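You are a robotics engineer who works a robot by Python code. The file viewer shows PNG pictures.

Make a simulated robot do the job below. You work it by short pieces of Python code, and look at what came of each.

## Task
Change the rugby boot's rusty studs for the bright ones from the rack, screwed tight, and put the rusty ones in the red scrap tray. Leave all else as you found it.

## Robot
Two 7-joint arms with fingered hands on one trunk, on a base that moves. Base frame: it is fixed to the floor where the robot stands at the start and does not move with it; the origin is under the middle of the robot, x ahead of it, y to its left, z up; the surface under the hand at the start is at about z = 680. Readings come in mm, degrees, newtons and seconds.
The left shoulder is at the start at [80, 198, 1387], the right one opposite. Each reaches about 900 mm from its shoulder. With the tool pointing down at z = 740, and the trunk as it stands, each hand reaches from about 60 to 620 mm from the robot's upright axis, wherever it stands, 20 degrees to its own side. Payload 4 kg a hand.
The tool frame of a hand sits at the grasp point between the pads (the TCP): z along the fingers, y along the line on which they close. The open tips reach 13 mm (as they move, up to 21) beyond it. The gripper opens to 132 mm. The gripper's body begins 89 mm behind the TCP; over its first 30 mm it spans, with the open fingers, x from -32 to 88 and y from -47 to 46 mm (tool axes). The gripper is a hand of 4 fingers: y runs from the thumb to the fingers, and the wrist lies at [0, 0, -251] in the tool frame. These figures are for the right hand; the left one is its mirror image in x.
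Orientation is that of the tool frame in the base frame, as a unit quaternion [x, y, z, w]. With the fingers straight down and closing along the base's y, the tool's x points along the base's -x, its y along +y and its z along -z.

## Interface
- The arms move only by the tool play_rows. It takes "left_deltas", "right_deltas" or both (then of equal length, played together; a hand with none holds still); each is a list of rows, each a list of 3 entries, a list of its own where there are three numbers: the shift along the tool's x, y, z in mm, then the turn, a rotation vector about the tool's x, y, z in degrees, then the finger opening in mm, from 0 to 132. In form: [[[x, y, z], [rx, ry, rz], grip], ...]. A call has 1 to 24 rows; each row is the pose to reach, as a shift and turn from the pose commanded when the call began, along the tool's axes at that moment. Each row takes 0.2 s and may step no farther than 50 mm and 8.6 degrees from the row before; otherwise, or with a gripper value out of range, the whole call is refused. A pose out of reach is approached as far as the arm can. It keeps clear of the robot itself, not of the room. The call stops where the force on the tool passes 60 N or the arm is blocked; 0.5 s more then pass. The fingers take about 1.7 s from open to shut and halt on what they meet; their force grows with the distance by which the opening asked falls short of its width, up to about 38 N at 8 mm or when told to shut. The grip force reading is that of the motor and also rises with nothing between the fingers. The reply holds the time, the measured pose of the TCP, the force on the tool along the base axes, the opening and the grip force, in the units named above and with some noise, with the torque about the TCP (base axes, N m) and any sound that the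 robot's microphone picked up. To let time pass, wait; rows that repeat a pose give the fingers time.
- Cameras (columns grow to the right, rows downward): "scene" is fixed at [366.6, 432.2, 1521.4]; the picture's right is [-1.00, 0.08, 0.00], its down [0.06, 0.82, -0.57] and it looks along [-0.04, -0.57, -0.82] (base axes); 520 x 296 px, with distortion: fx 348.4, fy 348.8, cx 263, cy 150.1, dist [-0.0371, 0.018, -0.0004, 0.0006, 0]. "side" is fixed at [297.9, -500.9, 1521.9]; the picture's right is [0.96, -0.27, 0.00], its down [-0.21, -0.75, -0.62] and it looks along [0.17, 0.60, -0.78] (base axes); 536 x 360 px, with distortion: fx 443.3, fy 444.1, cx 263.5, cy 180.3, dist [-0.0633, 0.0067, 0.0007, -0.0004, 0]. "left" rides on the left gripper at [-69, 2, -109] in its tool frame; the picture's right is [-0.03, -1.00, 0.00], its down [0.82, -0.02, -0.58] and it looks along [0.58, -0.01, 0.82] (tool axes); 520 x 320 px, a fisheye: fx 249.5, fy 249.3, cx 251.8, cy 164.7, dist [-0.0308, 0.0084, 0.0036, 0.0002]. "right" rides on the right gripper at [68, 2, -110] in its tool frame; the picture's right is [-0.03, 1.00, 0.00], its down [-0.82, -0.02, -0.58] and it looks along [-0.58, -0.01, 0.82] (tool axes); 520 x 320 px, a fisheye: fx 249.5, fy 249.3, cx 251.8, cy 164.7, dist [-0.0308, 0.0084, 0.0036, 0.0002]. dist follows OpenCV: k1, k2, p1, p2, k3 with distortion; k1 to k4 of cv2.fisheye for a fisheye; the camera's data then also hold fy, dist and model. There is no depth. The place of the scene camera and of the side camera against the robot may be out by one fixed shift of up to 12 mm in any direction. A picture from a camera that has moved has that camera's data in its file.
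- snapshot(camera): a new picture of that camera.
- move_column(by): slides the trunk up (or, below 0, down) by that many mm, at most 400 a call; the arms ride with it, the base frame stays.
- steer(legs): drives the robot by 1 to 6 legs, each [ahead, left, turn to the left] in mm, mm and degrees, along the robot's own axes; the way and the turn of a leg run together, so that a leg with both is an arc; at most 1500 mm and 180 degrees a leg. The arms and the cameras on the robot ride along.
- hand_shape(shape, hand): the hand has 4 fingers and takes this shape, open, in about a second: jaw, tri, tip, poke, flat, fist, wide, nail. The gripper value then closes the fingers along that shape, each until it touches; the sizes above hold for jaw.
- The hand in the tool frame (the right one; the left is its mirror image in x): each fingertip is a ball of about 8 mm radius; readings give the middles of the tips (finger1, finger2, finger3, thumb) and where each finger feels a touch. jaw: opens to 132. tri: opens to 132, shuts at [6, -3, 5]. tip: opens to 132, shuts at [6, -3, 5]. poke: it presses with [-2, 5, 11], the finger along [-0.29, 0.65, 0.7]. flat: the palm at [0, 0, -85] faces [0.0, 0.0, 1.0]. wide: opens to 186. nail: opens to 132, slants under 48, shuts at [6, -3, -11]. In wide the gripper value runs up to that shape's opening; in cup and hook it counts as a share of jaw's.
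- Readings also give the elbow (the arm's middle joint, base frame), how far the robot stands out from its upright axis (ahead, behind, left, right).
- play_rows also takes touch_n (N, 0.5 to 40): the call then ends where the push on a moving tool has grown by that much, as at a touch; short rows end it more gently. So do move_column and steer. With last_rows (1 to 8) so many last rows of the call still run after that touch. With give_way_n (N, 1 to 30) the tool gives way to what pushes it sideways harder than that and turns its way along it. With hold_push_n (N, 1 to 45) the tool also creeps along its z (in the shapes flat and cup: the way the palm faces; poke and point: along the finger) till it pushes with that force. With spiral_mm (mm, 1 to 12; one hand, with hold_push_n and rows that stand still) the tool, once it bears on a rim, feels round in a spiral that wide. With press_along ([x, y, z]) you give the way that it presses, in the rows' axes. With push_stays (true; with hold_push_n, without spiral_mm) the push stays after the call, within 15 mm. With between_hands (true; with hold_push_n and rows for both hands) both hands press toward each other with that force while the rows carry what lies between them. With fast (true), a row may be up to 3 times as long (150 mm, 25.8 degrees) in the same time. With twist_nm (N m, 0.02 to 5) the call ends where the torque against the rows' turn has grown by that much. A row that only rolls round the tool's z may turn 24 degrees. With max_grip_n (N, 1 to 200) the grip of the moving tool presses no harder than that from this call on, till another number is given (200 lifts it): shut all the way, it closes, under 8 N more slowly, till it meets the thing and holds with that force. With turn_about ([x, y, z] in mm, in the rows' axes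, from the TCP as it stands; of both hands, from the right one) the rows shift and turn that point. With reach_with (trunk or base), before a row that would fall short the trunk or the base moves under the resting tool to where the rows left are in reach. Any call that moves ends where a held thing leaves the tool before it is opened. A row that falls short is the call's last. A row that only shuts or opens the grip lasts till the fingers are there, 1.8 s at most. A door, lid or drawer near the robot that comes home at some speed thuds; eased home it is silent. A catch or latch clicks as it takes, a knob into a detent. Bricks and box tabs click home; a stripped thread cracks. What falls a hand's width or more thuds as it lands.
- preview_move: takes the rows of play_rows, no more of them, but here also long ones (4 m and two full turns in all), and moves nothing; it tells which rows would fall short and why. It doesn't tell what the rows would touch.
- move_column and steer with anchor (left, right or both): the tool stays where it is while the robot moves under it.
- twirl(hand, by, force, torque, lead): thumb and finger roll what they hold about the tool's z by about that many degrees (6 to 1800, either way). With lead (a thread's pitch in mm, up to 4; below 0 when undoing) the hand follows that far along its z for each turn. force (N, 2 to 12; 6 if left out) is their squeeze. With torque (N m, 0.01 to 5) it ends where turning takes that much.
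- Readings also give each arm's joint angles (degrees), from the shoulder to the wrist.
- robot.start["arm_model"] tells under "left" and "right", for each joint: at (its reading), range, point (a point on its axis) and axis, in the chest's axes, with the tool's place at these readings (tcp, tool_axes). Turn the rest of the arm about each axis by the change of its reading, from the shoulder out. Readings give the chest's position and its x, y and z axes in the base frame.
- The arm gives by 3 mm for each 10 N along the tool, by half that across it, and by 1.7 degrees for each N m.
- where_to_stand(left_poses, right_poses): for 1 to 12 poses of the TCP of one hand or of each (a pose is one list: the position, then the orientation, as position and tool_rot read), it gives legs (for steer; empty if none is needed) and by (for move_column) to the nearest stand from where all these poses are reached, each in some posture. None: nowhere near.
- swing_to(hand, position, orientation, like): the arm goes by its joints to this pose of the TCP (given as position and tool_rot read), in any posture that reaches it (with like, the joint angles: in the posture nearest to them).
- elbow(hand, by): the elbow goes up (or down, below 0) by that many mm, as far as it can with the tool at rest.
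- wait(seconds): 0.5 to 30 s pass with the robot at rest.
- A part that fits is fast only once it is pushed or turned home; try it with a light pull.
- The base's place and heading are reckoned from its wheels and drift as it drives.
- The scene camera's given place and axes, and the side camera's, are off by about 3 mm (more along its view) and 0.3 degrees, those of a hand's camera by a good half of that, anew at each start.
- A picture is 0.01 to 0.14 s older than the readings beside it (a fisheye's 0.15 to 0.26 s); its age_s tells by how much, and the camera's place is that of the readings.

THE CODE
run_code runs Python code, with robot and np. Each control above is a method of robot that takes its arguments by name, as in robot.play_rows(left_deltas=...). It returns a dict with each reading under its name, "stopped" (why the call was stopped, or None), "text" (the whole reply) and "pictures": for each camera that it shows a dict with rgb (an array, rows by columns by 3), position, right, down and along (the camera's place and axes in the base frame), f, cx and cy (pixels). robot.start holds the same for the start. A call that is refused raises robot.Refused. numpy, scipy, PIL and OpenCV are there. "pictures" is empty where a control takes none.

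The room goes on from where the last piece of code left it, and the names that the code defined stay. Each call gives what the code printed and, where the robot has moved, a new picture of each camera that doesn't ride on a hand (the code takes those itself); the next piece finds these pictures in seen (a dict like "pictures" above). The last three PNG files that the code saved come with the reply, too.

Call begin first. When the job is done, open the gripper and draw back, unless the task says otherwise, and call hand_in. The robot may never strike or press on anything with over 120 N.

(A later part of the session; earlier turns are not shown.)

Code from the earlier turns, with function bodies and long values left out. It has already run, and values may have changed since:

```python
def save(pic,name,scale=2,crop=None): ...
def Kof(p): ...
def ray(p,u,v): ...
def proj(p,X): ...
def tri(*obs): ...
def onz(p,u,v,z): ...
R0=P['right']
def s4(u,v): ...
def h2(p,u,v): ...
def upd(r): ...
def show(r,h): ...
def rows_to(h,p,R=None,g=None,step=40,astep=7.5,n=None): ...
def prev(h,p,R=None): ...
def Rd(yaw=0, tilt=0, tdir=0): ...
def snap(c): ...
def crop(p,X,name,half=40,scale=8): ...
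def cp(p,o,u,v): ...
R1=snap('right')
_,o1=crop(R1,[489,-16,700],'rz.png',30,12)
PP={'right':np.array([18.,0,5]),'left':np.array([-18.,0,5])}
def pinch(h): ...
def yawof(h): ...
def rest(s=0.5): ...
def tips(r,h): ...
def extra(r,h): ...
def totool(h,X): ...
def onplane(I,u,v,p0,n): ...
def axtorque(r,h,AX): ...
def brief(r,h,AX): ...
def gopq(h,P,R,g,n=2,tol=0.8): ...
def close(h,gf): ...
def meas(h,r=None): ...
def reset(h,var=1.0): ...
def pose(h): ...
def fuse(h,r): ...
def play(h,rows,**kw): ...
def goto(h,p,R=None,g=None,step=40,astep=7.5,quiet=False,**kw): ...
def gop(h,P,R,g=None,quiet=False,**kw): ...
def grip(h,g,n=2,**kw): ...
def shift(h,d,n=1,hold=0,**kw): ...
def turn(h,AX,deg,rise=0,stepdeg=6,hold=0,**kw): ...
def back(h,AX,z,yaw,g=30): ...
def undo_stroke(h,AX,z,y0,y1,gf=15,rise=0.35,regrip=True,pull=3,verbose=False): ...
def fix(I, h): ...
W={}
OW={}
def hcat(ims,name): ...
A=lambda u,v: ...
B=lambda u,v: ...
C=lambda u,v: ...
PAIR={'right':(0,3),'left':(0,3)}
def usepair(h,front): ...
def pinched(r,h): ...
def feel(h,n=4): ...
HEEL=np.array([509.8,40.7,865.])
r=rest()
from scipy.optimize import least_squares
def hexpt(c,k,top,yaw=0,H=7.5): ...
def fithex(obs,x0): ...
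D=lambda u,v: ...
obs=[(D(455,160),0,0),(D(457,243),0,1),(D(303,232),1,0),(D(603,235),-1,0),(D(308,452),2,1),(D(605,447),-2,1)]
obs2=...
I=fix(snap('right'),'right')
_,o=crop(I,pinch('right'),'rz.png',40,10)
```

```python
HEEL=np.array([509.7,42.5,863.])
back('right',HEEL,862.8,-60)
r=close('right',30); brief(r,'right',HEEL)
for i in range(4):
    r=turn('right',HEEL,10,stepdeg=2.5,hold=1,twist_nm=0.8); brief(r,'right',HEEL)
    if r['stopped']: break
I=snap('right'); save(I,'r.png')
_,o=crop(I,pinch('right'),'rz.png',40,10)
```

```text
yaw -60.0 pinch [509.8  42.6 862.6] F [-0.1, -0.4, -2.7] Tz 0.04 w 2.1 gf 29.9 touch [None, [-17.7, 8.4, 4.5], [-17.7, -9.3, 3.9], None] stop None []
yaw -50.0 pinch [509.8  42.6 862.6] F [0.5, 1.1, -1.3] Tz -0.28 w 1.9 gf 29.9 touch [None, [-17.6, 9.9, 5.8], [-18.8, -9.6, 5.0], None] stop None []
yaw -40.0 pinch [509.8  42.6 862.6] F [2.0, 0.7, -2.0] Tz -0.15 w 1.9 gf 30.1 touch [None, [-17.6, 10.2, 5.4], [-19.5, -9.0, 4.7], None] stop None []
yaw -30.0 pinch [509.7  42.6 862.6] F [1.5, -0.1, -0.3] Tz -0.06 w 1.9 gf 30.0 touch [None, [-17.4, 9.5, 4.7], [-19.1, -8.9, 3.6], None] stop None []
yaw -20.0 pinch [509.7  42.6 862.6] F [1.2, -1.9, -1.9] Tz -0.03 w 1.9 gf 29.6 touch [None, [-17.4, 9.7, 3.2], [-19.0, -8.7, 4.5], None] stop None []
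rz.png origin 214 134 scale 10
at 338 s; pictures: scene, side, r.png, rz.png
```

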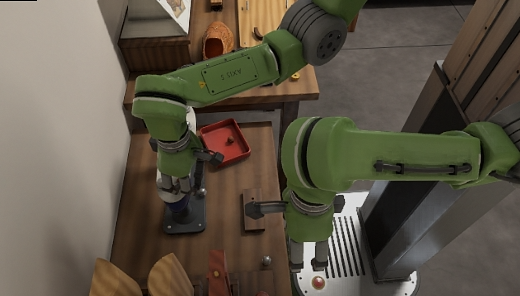

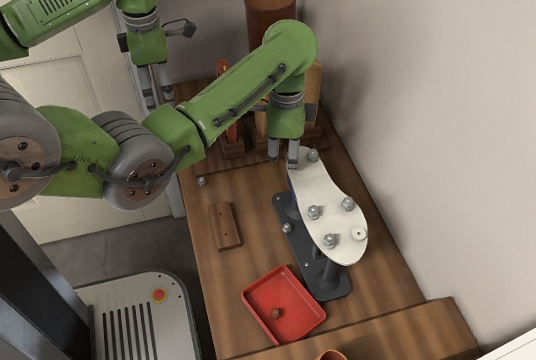

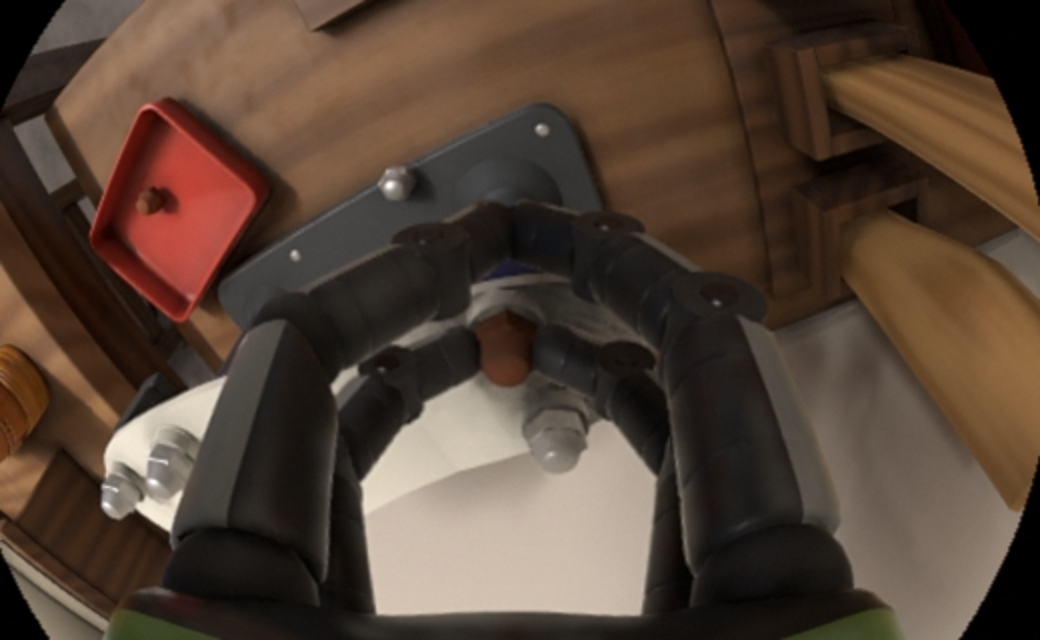

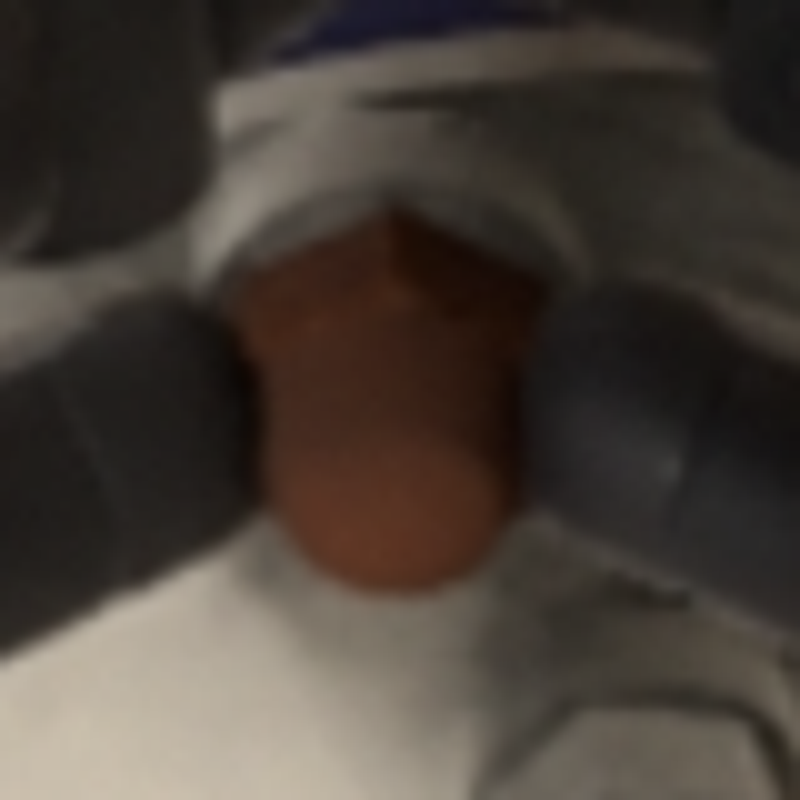

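```python
r=turn('right',HEEL,60-yawof('right'),rise=0.3,stepdeg=5,hold=2,twist_nm=0.6,max_grip_n=18); brief(r,'right',HEEL)
z=863.2; nst=1
for k in range(6):
    f=undo_stroke('right',HEEL,z,-60,60,rise=0.33,gf=18); nst+=1; z+=0.33
    if f is None or f>-1.5: break
print(nst,z)
I=snap('right'); save(I,'r.png')
_,o=crop(I,pinch('right'),'rz.png',40,10)
```

```text
yaw 60.0 pinch [509.6  42.5 863. ] F [1.2, 0.2, -0.2] Tz -0.02 w 2.2 gf 17.9 touch [None, [-18.0, 9.4, 3.8], [-18.8, -9.5, 3.4], None] stop None []
yaw 60.0 pinch [509.7  42.4 863.4] F [3.0, -1.5, -2.8] Tz -0.03 w 4.0 gf 18.0 touch [None, [-17.8, 10.1, 5.6], [-19.3, -7.3, 5.4], None] stop None []
   pull -6.83 True
yaw 60.0 pinch [509.7  42.6 863.7] F [2.7, 1.8, -4.1] Tz -0.01 w 1.9 gf 17.8 touch [None, [-17.2, 9.6, 5.0], [-18.2, -8.2, 5.9], None] stop None []
   pull -6.87 True
yaw 60.0 pinch [509.6  42.5 864.1] F [2.2, -1.4, -3.2] Tz 0.02 w 4.4 gf 18.1 touch [None, [-18.1, 10.1, 4.3], [-18.9, -8.5, 4.7], None] stop None []
   pull -6.56 True
yaw 60.0 pinch [509.9  42.5 864.5] F [2.4, -1.7, -2.1] Tz -0.02 w 5.1 gf 17.5 touch [None, [-17.3, 10.0, 3.4], [-18.9, -8.2, 4.8], None] stop None []
   pull -7.24 True
yaw 60.0 pinch [509.7  42.5 864.9] F [1.7, -1.8, -0.1] Tz -0.03 w 4.7 gf 17.8 touch [None, [-18.1, 9.9, 5.5], [-18.6, -7.6, 4.4], None] stop None []
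   pull -5.68 True
yaw 60.0 pinch [509.6  42.5 865.2] F [0.3, -1.5, -0.3] Tz -0.02 w 1.9 gf 17.6 touch [None, [-17.1, 11.3, 4.8], [-18.6, -8.8, 4.3], None] stop None []
   pull -5.86 True
7 865.1800000000003
rz.png origin 212 136 scale 10
at 431 s; pictures: scene, side, r.png, rz.png
```

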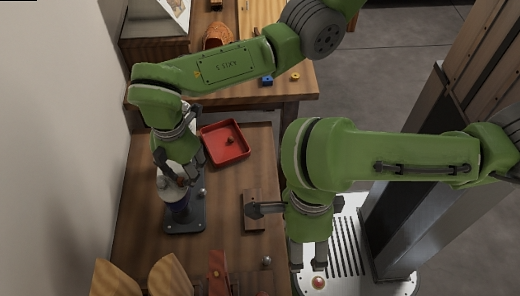

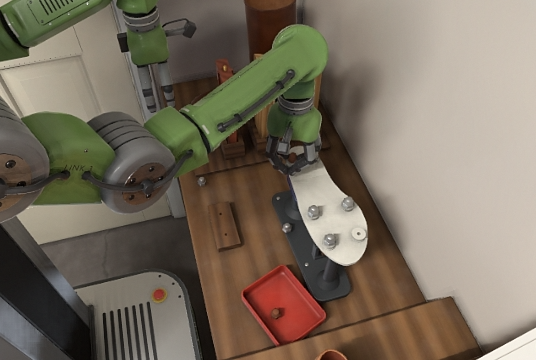

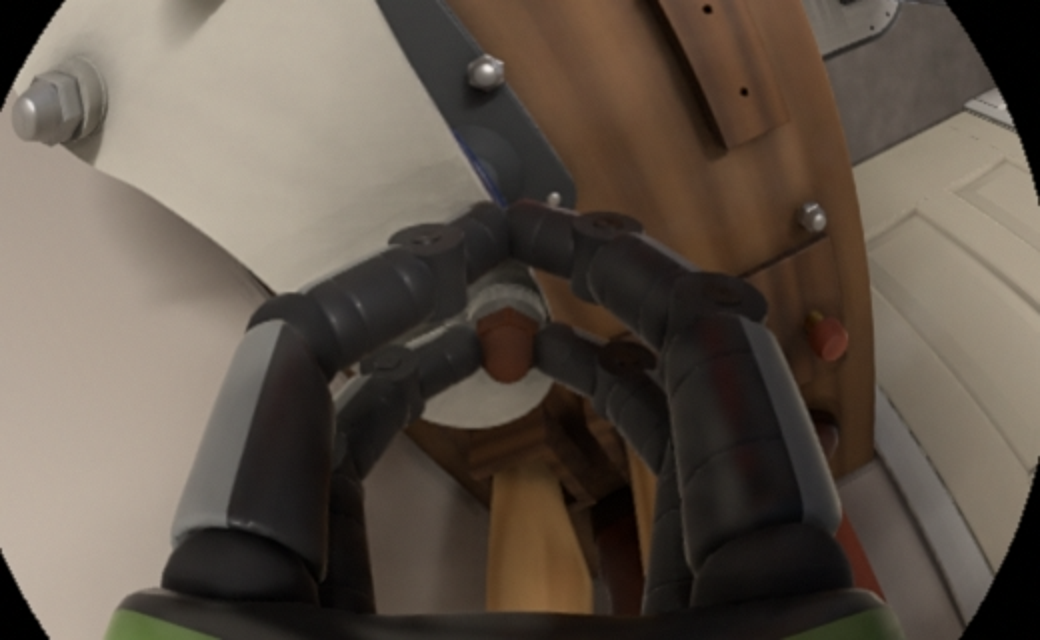

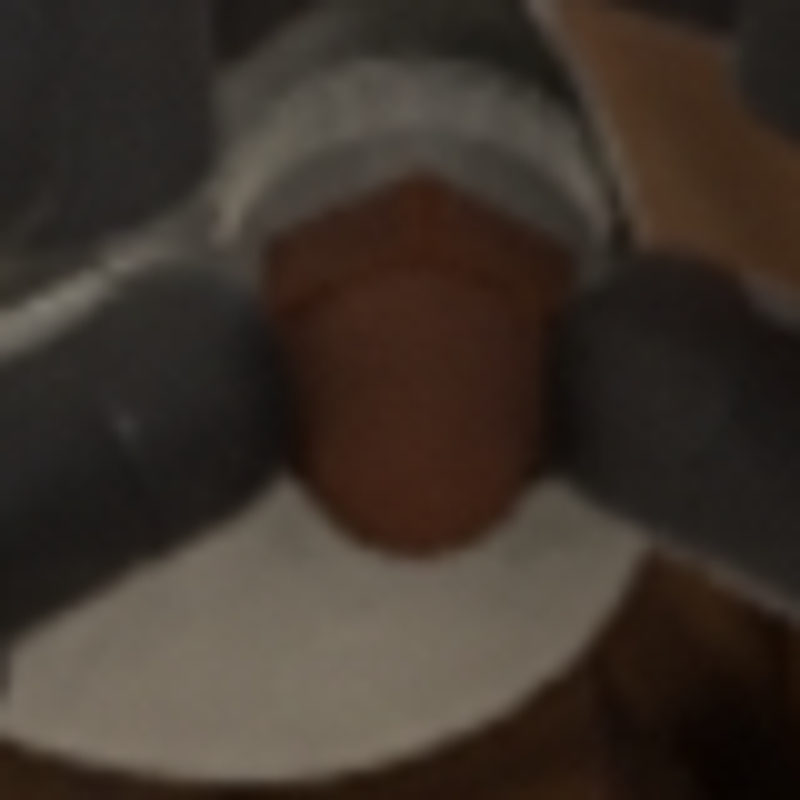

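```python
HEEL=np.array([510.1,42.3,863.])
for k in range(8):
    f=undo_stroke('right',HEEL,z,-60,60,rise=0.33,gf=18); nst+=1; z+=0.3
    if f is None or f>-1.5: break
print(nst,z)
I=snap('right'); save(I,'r.png')
_,o=crop(I,pinch('right'),'rz.png',40,10)
```

```text
yaw 60.0 pinch [510.3  42.4 865.2] F [2.2, 0.5, -0.8] Tz 0.02 w 6.0 gf 17.9 touch [None, [-18.9, 9.5, 3.6], [-18.8, -8.3, 4.2], None] stop None []
   pull -5.1 True
yaw 60.0 pinch [510.2  42.5 865.8] F [1.6, -0.3, -0.8] Tz -0.02 w 1.6 gf 18.2 touch [None, [-18.0, 10.2, 4.9], [-19.8, -8.2, 5.4], None] stop None []
   pull -6.68 True
yaw 60.0 pinch [510.   42.3 866.2] F [0.5, -0.2, 3.0] Tz -0.03 w 5.6 gf 17.2 touch [None, [-17.2, 9.1, 7.4], [-18.5, -9.1, 6.1], None] stop None []
   pull 0.7 True
10 866.0800000000002
rz.png origin 214 135 scale 10
at 474 s; pictures: scene, side, r.png, rz.png
```

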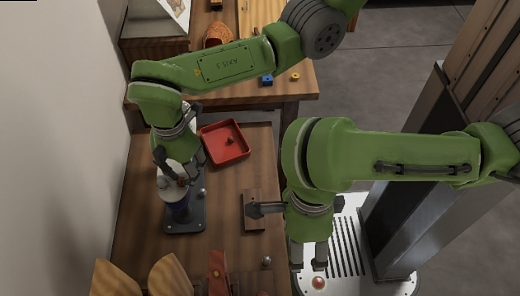

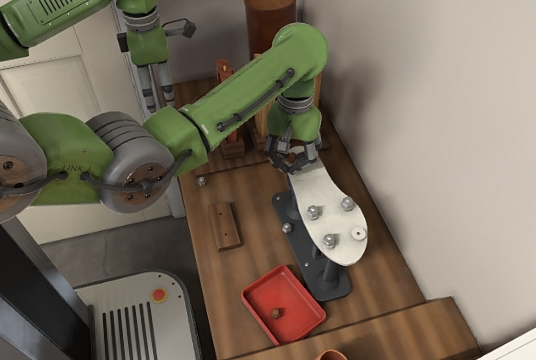

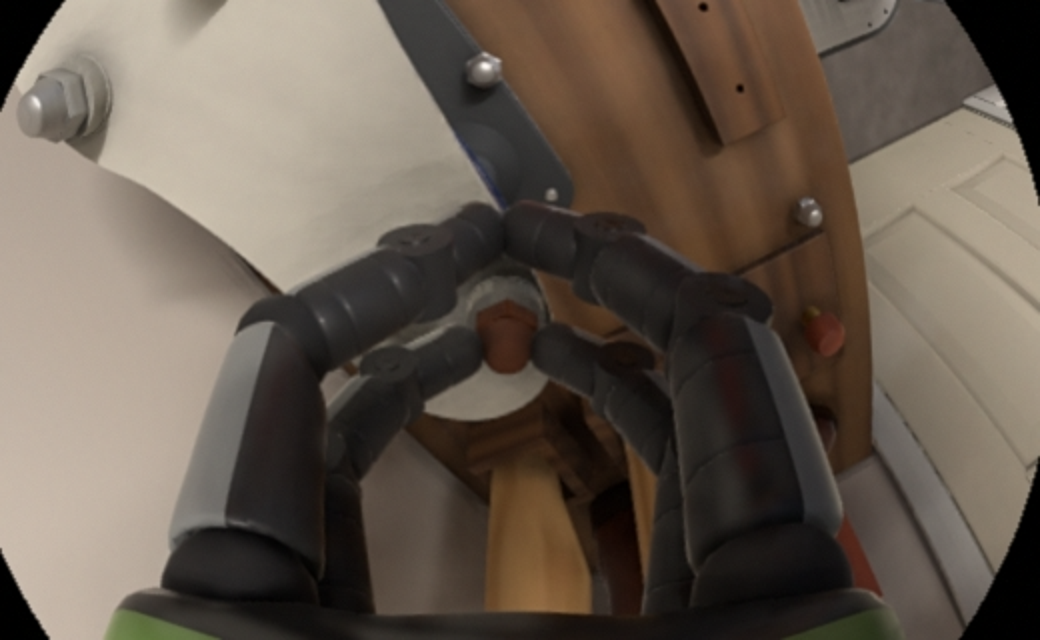

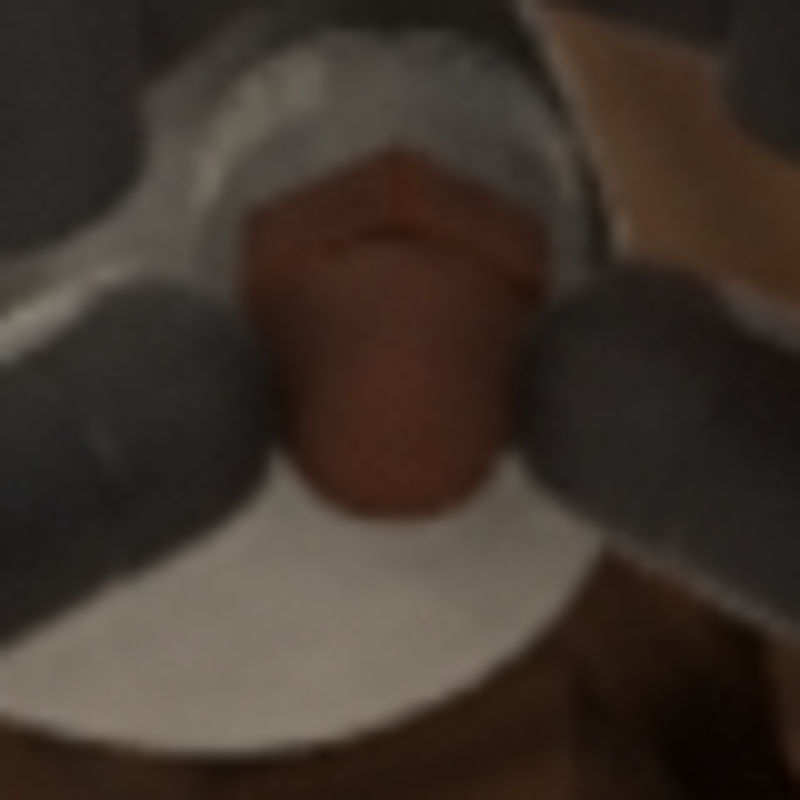

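```python
z=864.3
back('right',HEEL,z,60)
r=close('right',18); brief(r,'right',HEEL)
I1=snap('right')
r=shift('right',[0,0,3],1,3); r=rest(); print(r['right_mean force'],r.get('right_touch'))
I=snap('right'); save(I,'r.png')
hcat([crop(I1,pinch('right')-[0,0,3],None,35,10)[0],crop(I,pinch('right'),None,35,10)[0]],'z.png')
```

```text
yaw 60.0 pinch [510.2  42.4 864.3] F [0.3, -0.3, -2.6] Tz -0.00 w 4.5 gf 18.3 touch [None, [-17.9, 8.3, 4.1], [-18.3, -10.1, 4.2], None] stop None []
[-0.45, 0.75, -6.27] [None, [-17.7, 8.7, 4.5], [-18.8, -9.4, 3.8], None]
None origin 215 140 scale 10
None origin 216 140 scale 10
at 480 s; pictures: scene, side, r.png, z.png
```

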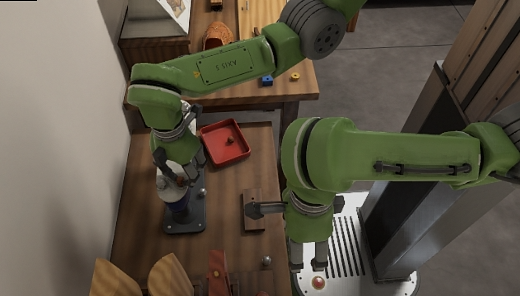

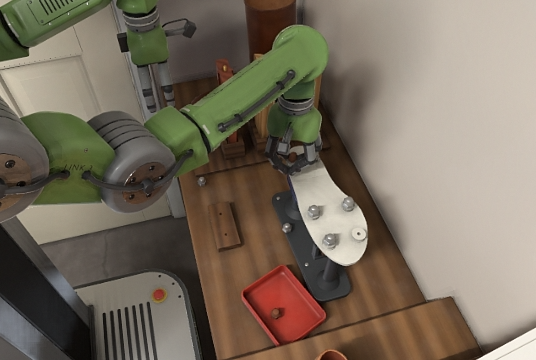

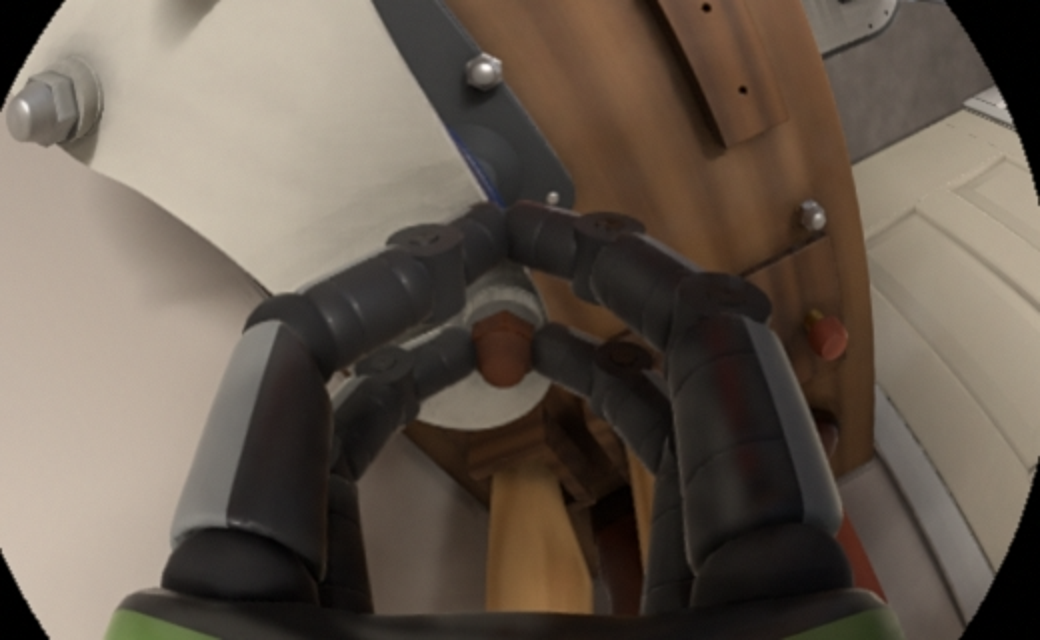

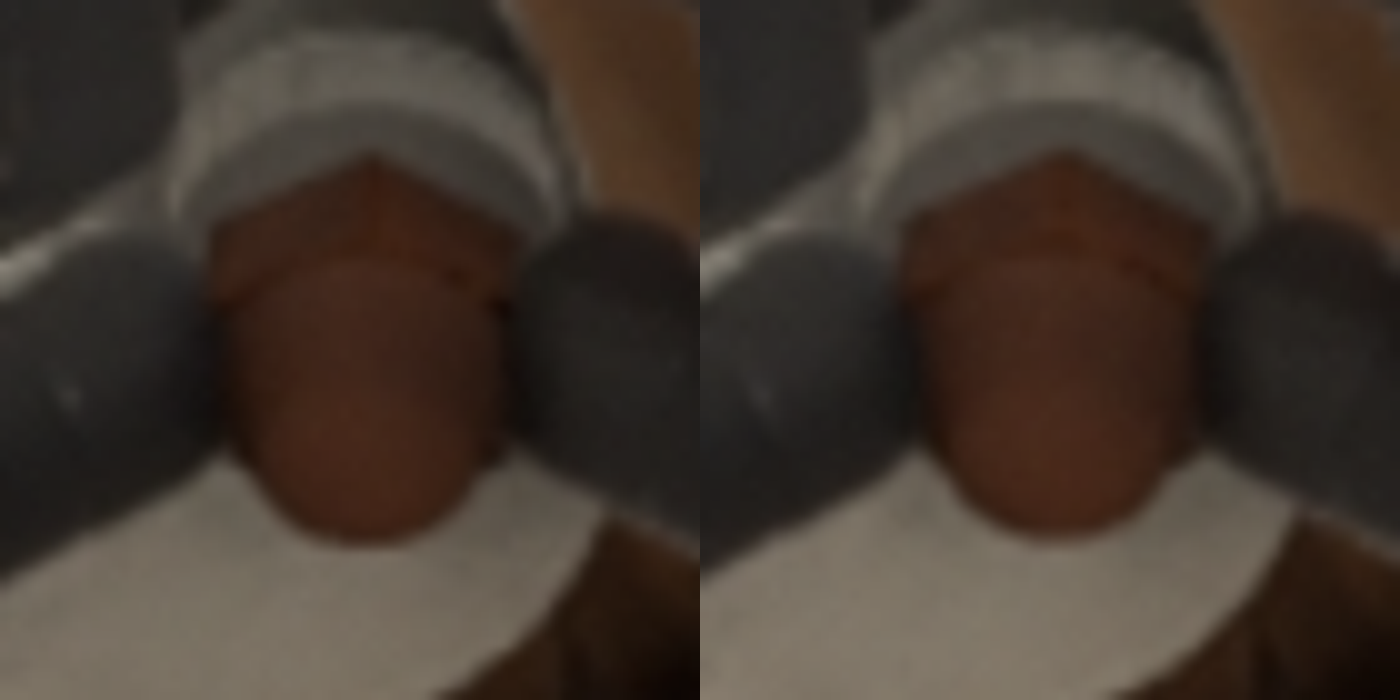

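```python
for k in range(6):
    f=undo_stroke('right',HEEL,z,-60,60,rise=0.27,gf=18); nst+=1; z+=0.25
    if f is None or f>-1.5: break
print(nst,z)
I=snap('right'); save(I,'r.png')
_,o=crop(I,pinch('right'),'rz.png',35,10)
```

```text
yaw 60.0 pinch [510.   42.2 864.4] F [0.9, -0.2, -1.5] Tz -0.04 w 2.4 gf 18.1 touch [None, [-17.4, 10.3, 4.1], [-19.4, -9.4, 5.6], None] stop None []
   pull -7.57 True
yaw 60.0 pinch [510.1  42.3 864.8] F [2.0, 0.4, -4.5] Tz 0.01 w 2.1 gf 18.3 touch [None, [-18.0, 8.3, 4.8], [-19.1, -9.3, 4.4], None] stop None []
   pull -6.4 True
yaw 60.0 pinch [510.2  42.4 865.1] F [0.1, 0.8, 0.3] Tz -0.05 w 4.7 gf 17.9 touch [None, [-17.1, 8.6, 4.3], [-18.6, -8.4, 3.8], None] stop None []
   pull -0.11 True
13 865.05
rz.png origin 220 139 scale 10
at 526 s; pictures: scene, side, r.png, rz.png
```

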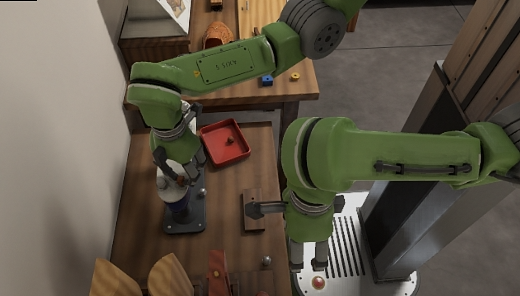

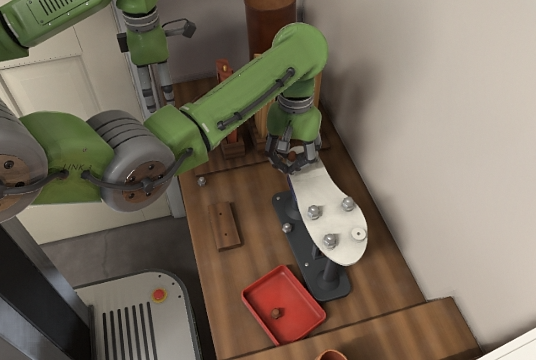

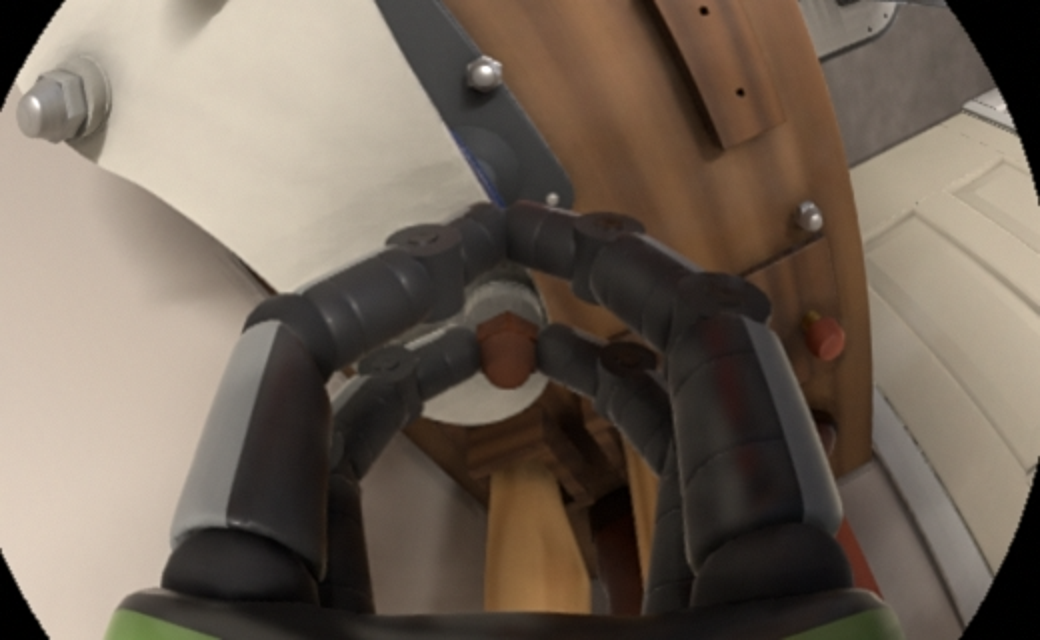

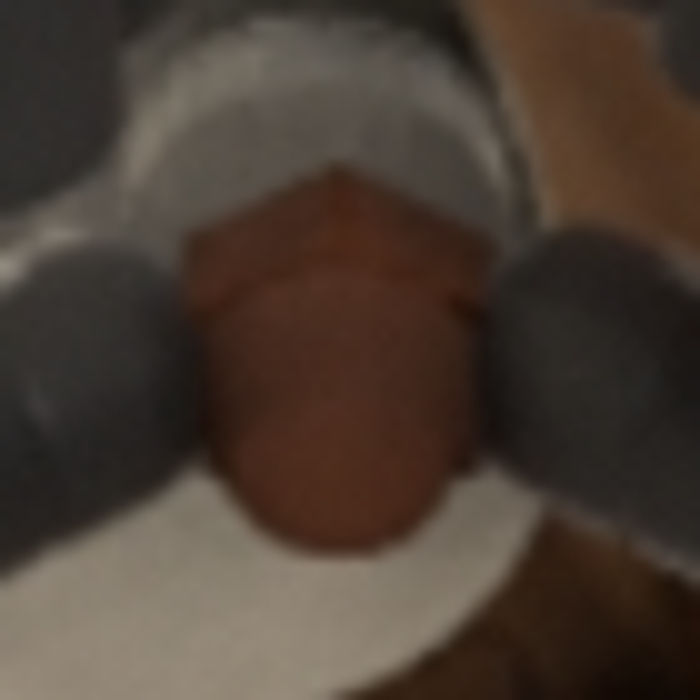

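```python
for d in [3,4,10]:
    r=shift('right',[0,0,d],3,2); r=rest(); print(r['right_mean force'],r.get('right_touch'))
    if r['right_mean force'][2]<-2: raise SystemExit
Iref_back=fix(snap('right'),'right'); Pref_back=pose('right')
r=shift('right',[0,0,15],4,2)
gop('right',[510,42,905],Rd(0),step=25,quiet=True); rest()
Ih2=fix(snap('right'),'right'); save(Ih2,'a.png')
gop('right',[430,-20,905],Rd(10),step=25,quiet=True)
gop('right',[420,-145,880],Rd(20),step=25,quiet=True)
gop('right',[425,-148,740],Rd(20),step=25); rest()
I=fix(snap('right'),'right'); save(I,'r.png')
```

```text
[0.05, 0.29, 0.24] [None, [-18.2, 9.9, 3.6], [-18.2, -8.9, 3.6], None]
[-0.31, -0.09, -0.42] [None, [-17.4, 10.0, 3.9], [-18.6, -9.1, 3.8], None]
[0.31, 0.22, -0.54] [None, [-18.5, 9.1, 4.0], [-19.0, -9.4, 4.0], None]
pinch [ 425.3 -147.9  739.5] yaw 20.0
t 540.0 stop: None | pos [409.3, -153.7, 743.3] rot [-0.174, 0.985, 0.002, 0.001] F [0.5, -0.4, -0.4] T [-0.02, -0.01, -0.03] w 4.7 gf 17.5 J [-7.3, -7.2, 13.4, 76.5, 149.8, 99.3, 46.7]
   > right_touch: [-, [-17.9, 9.5, 4.0], [-19.4, -9.2, 4.1], -]
at 541 s; pictures: scene, side, a.png, r.png
```

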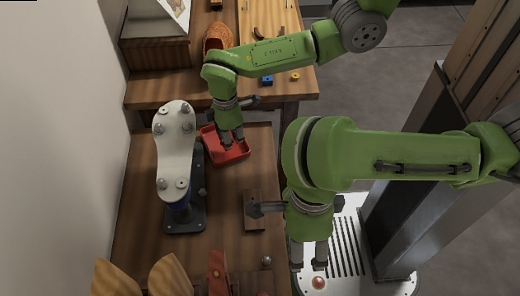

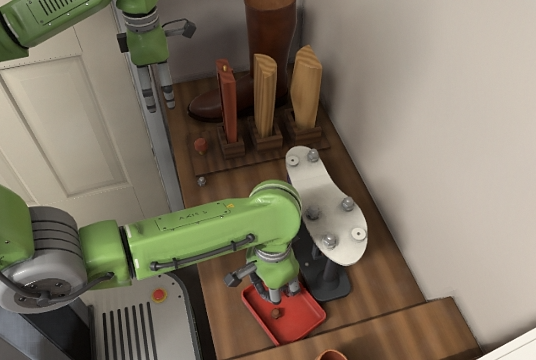

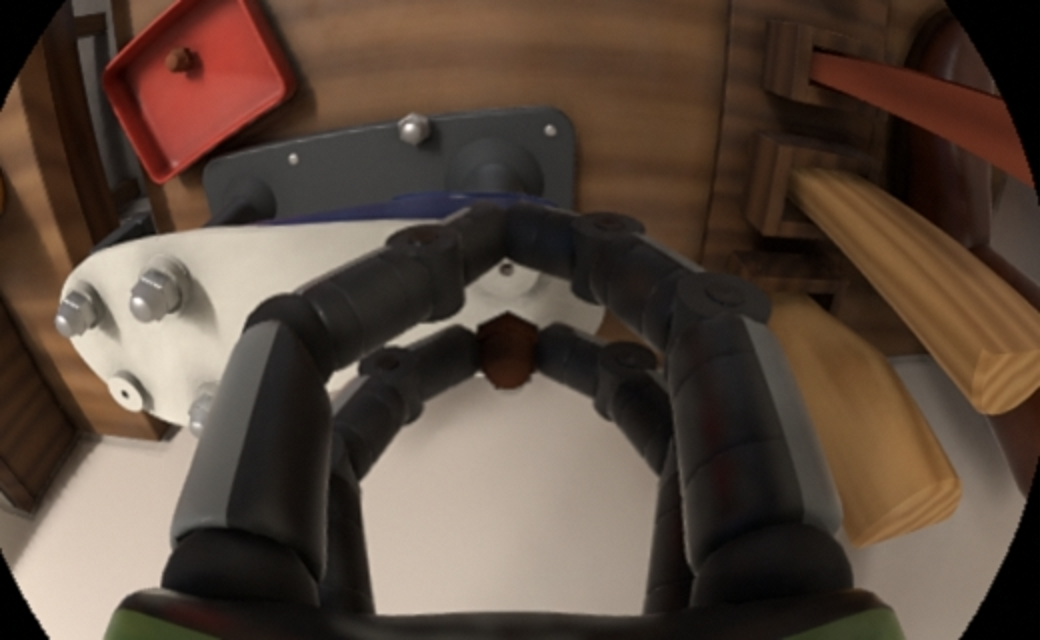

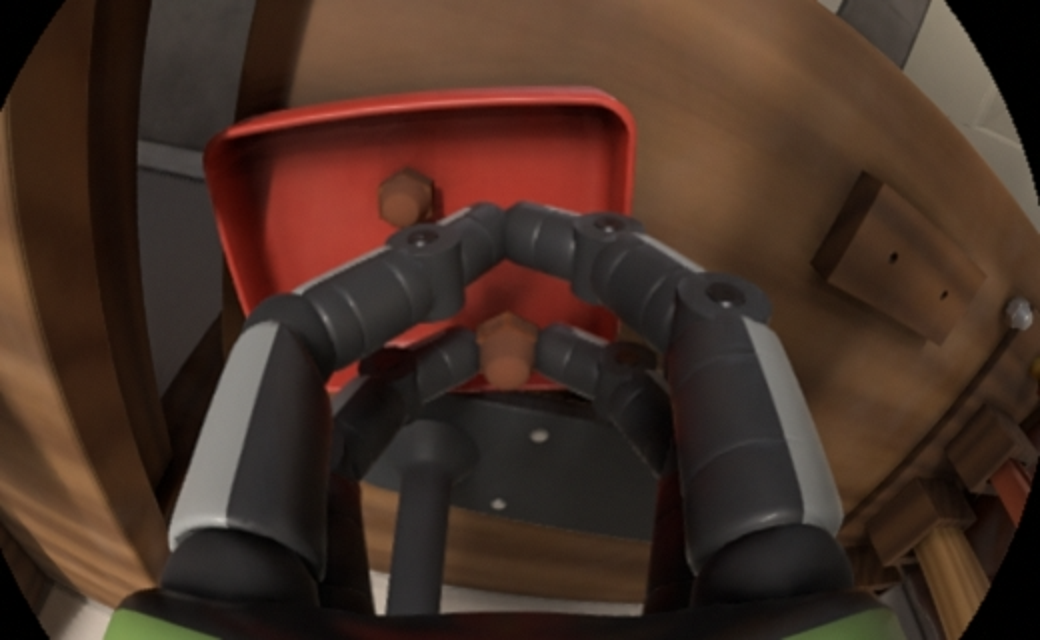

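```python
print('heel hole',onz(*h2(Ih2,506,269),855.5))
u_=np.array([np.cos(np.radians(20)),np.sin(np.radians(20)),0]); v_=np.array([-u_[1],u_[0],0])
def uv(X): d=X-np.array([430,-181,0]); return round(d@u_,1),round(d@v_,1)
print('stud1',uv(onz(*h2(I,402,207),703)))
for pt in [(625,125),(625,200),(450,105),(222,170),(450,387)]: print(pt,uv(onz(*h2(I,*pt),703)))
print('pinch',uv(pinch('right')))
print(tri(h2(I,615,100),h2(R0,549,112)), tri(h2(I,212,150),h2(R0,421,161)))
```

```text
heel hole [510.7  42.  855.5]
stud1 (np.float64(-24.0), np.float64(-1.0))
(625, 125) (np.float64(-50.1), np.float64(69.5))
(625, 200) (np.float64(-25.0), np.float64(71.1))
(450, 105) (np.float64(-56.6), np.float64(16.8))
(222, 170) (np.float64(-44.3), np.float64(-64.4))
(450, 387) (np.float64(53.2), np.float64(8.3))
pinch (np.float64(7.0), np.float64(32.7))
(array([ 353.5, -139.9,  710.2]), array([1.2, 1.2])) (array([ 395.3, -252.2,  720.3]), array([1.5, 1.5]))
at 541 s; pictures: none, as the robot has not moved
```

```python
T0=np.array([430,-181,0])+17*u_+7*v_
gop('right',T0+[0,0,738],Rd(-25),step=5,astep=4,touch_n=4)
r=shift('right',[0,0,-46],23,0,touch_n=2); show(r,'right'); print(pinch('right'))
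r=rest(); print(r['right_mean force'],r.get('right_touch'),pinch('right'))
I=snap('right'); save(I,'r.png')
```

```text
pinch [ 443.7 -168.6  737.8] yaw -25.0
t 543.5 stop: None | pos [427.6, -160.8, 742.3] rot [0.217, 0.976, 0.002, -0.001] F [-1.3, -0.4, -0.2] T [0.0, 0.0, -0.02] w 4.7 gf 18.0 J [-5.9, -3.0, 11.1, 74.4, 149.6, 99.2, 90.5]
   > right_touch: [-, [-18.9, 9.0, 3.2], [-19.5, -9.4, 3.8], -]
t 548.8 stop: stopped in row 23 (right hand): the force on the tool changed by as much as was asked; the commanded pose now lies on the row's line, as far along as the tool got | pos [427.7, -161.8, 698.5] rot [0.216, 0.976, 0.0, 0.001] F [0.2, -0.8, 1.8] T [-0.01, -0.05, -0.02] w 4.7 gf 18.5 J [-5.9, 2.0, 5.9, 66.2, 154.3, 88.0, 95.1]
   > right_touch: [-, [-17.5, 9.3, 4.1], [-19.0, -9.2, 4.8], -]
[ 444.  -169.4  693.5]
[0.26, 0.18, 1.63] [None, [-18.9, 8.8, 4.4], [-19.4, -8.6, 4.2], None] [ 444.  -169.4  693.5]
at 549 s; pictures: scene, side, r.png
```

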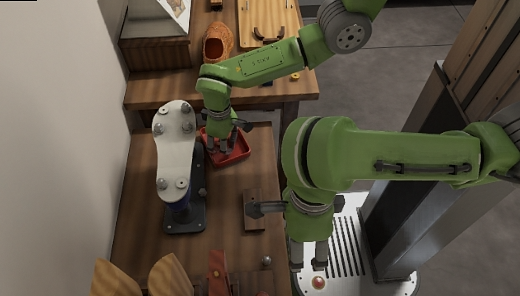

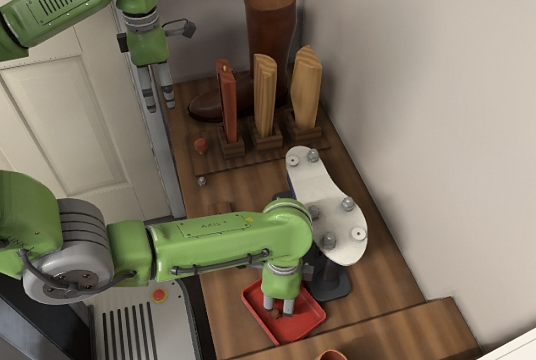

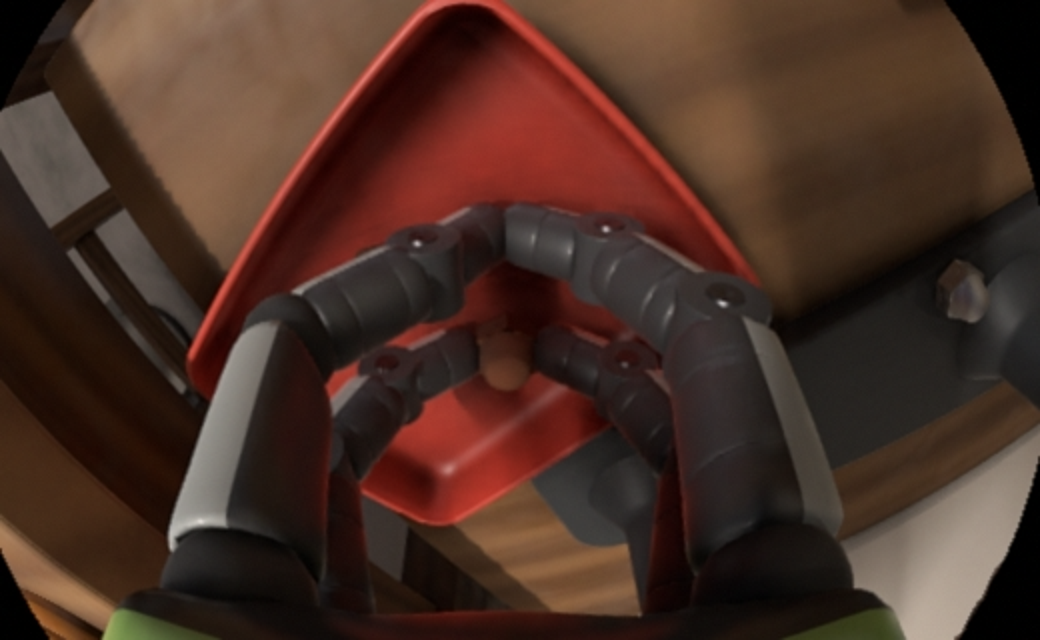

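```python
grip('right',23,3); r=rest(); print(r.get('right_touch'),r['right_mean force'])
shift('right',[0,0,45],9,2); rest()
gop('right',[420,-150,760],Rd(0),g=70,step=15); rest()
I=snap('right'); save(I,'r.png')
```

```text
[None, [-24.5, 41.5, -9.2], None, None] [-0.64, -0.16, 0.34]
pinch [ 419.9 -149.7  759.8] yaw -0.0
t 555.6 stop: None | pos [401.6, -149.2, 764.5] rot [0.001, 1.0, 0.001, 0.002] F [-1.3, -0.1, 0.8] T [0.03, -0.01, 0.03] w 68.5 gf 0.0 J [-8.5, -10.6, 15.9, 81.6, 147.1, 104.7, 65.6]
at 556 s; pictures: scene, side, r.png
```

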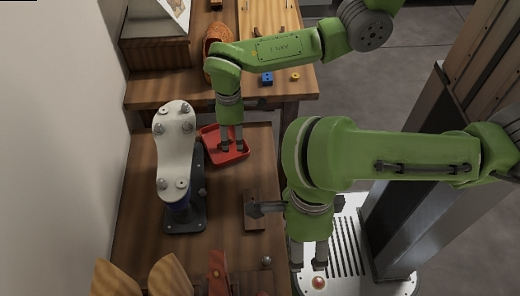

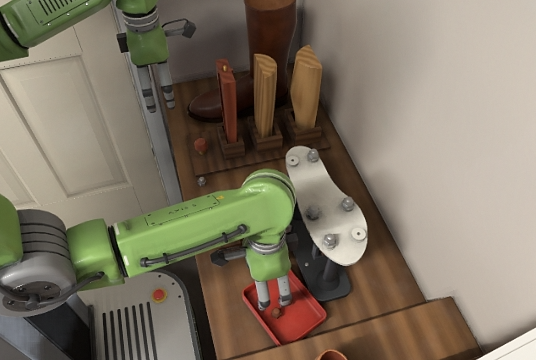

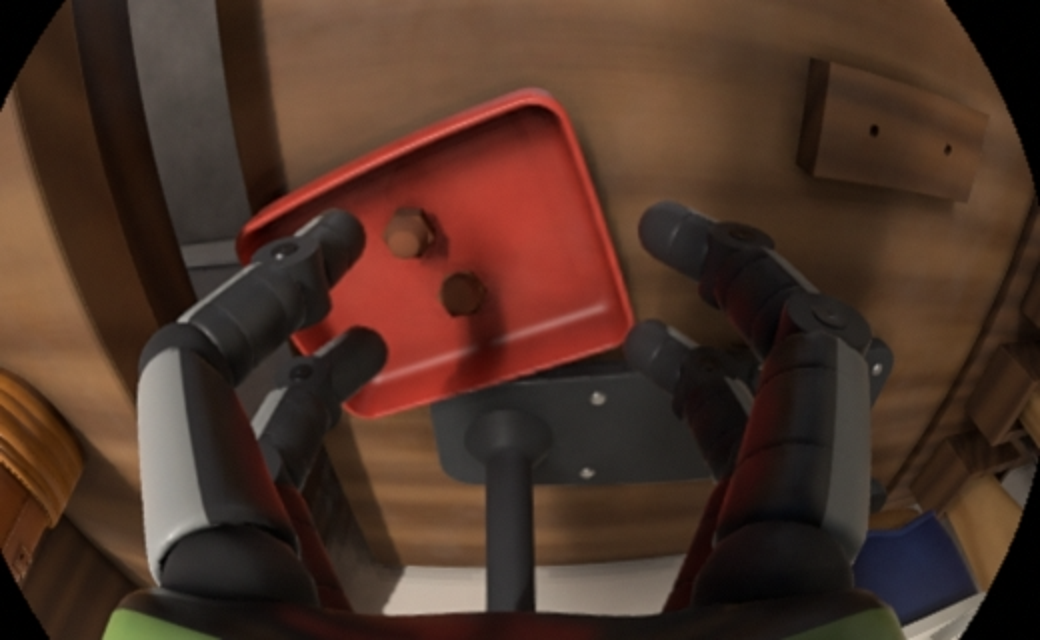

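```python
RT=Rd(0,15,0)
gop('right',[420,-60,770],Rd(0,8,0),g=50,step=25,quiet=True)
Q={};OQ={};ims=[]
for nm,p in [('a',[440,-16,745]),('b',[475,-16,728]),('c',[465,-36,732])]:
    r=gop('right',p,RT,g=50,step=12,touch_n=4); r=rest(); fuse('right',r); Q[nm]=fix(snap('right'),'right')
    im,OQ[nm]=crop(Q[nm],[488,-16,703],None,22,12); ims.append(im)
hcat(ims,'z.png'); save(Q['b'],'r.png')
S=snap('scene'); save(S,'s.png',5,(130,110,290,250))
```

```text
pinch [440.2 -15.9 745.1] yaw 0.0
t 561.1 stop: None | pos [422.2, -15.7, 745.4] rot [0.0, 0.992, 0.003, 0.13] F [0.0, 0.6, -0.4] T [-0.01, -0.01, -0.02] w 50.1 gf 0.0 J [-33.1, -5.2, 9.6, 77.6, 148.0, 82.3, 101.7]
None origin 231 147 scale 12
pinch [475.1 -15.9 728. ] yaw -0.0
t 563.8 stop: None | pos [456.9, -15.5, 728.2] rot [0.0, 0.991, -0.001, 0.131] F [0.4, -0.4, 0.3] T [0.0, 0.02, -0.04] w 50.1 gf 0.1 J [-30.5, 2.5, 6.7, 68.7, 149.9, 76.8, 101.6]
None origin 231 134 scale 12
pinch [464.9 -35.9 732.1] yaw -0.0
t 565.8 stop: None | pos [445.9, -35.3, 732.6] rot [0.0, 0.991, -0.001, 0.132] F [0.3, -0.4, -1.0] T [-0.01, -0.01, -0.02] w 50.1 gf 0.1 J [-28.2, -1.8, 8.0, 73.1, 150.1, 78.1, 98.5]
None origin 260 139 scale 12
at 566 s; pictures: scene, side, z.png, r.png, s.png
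```

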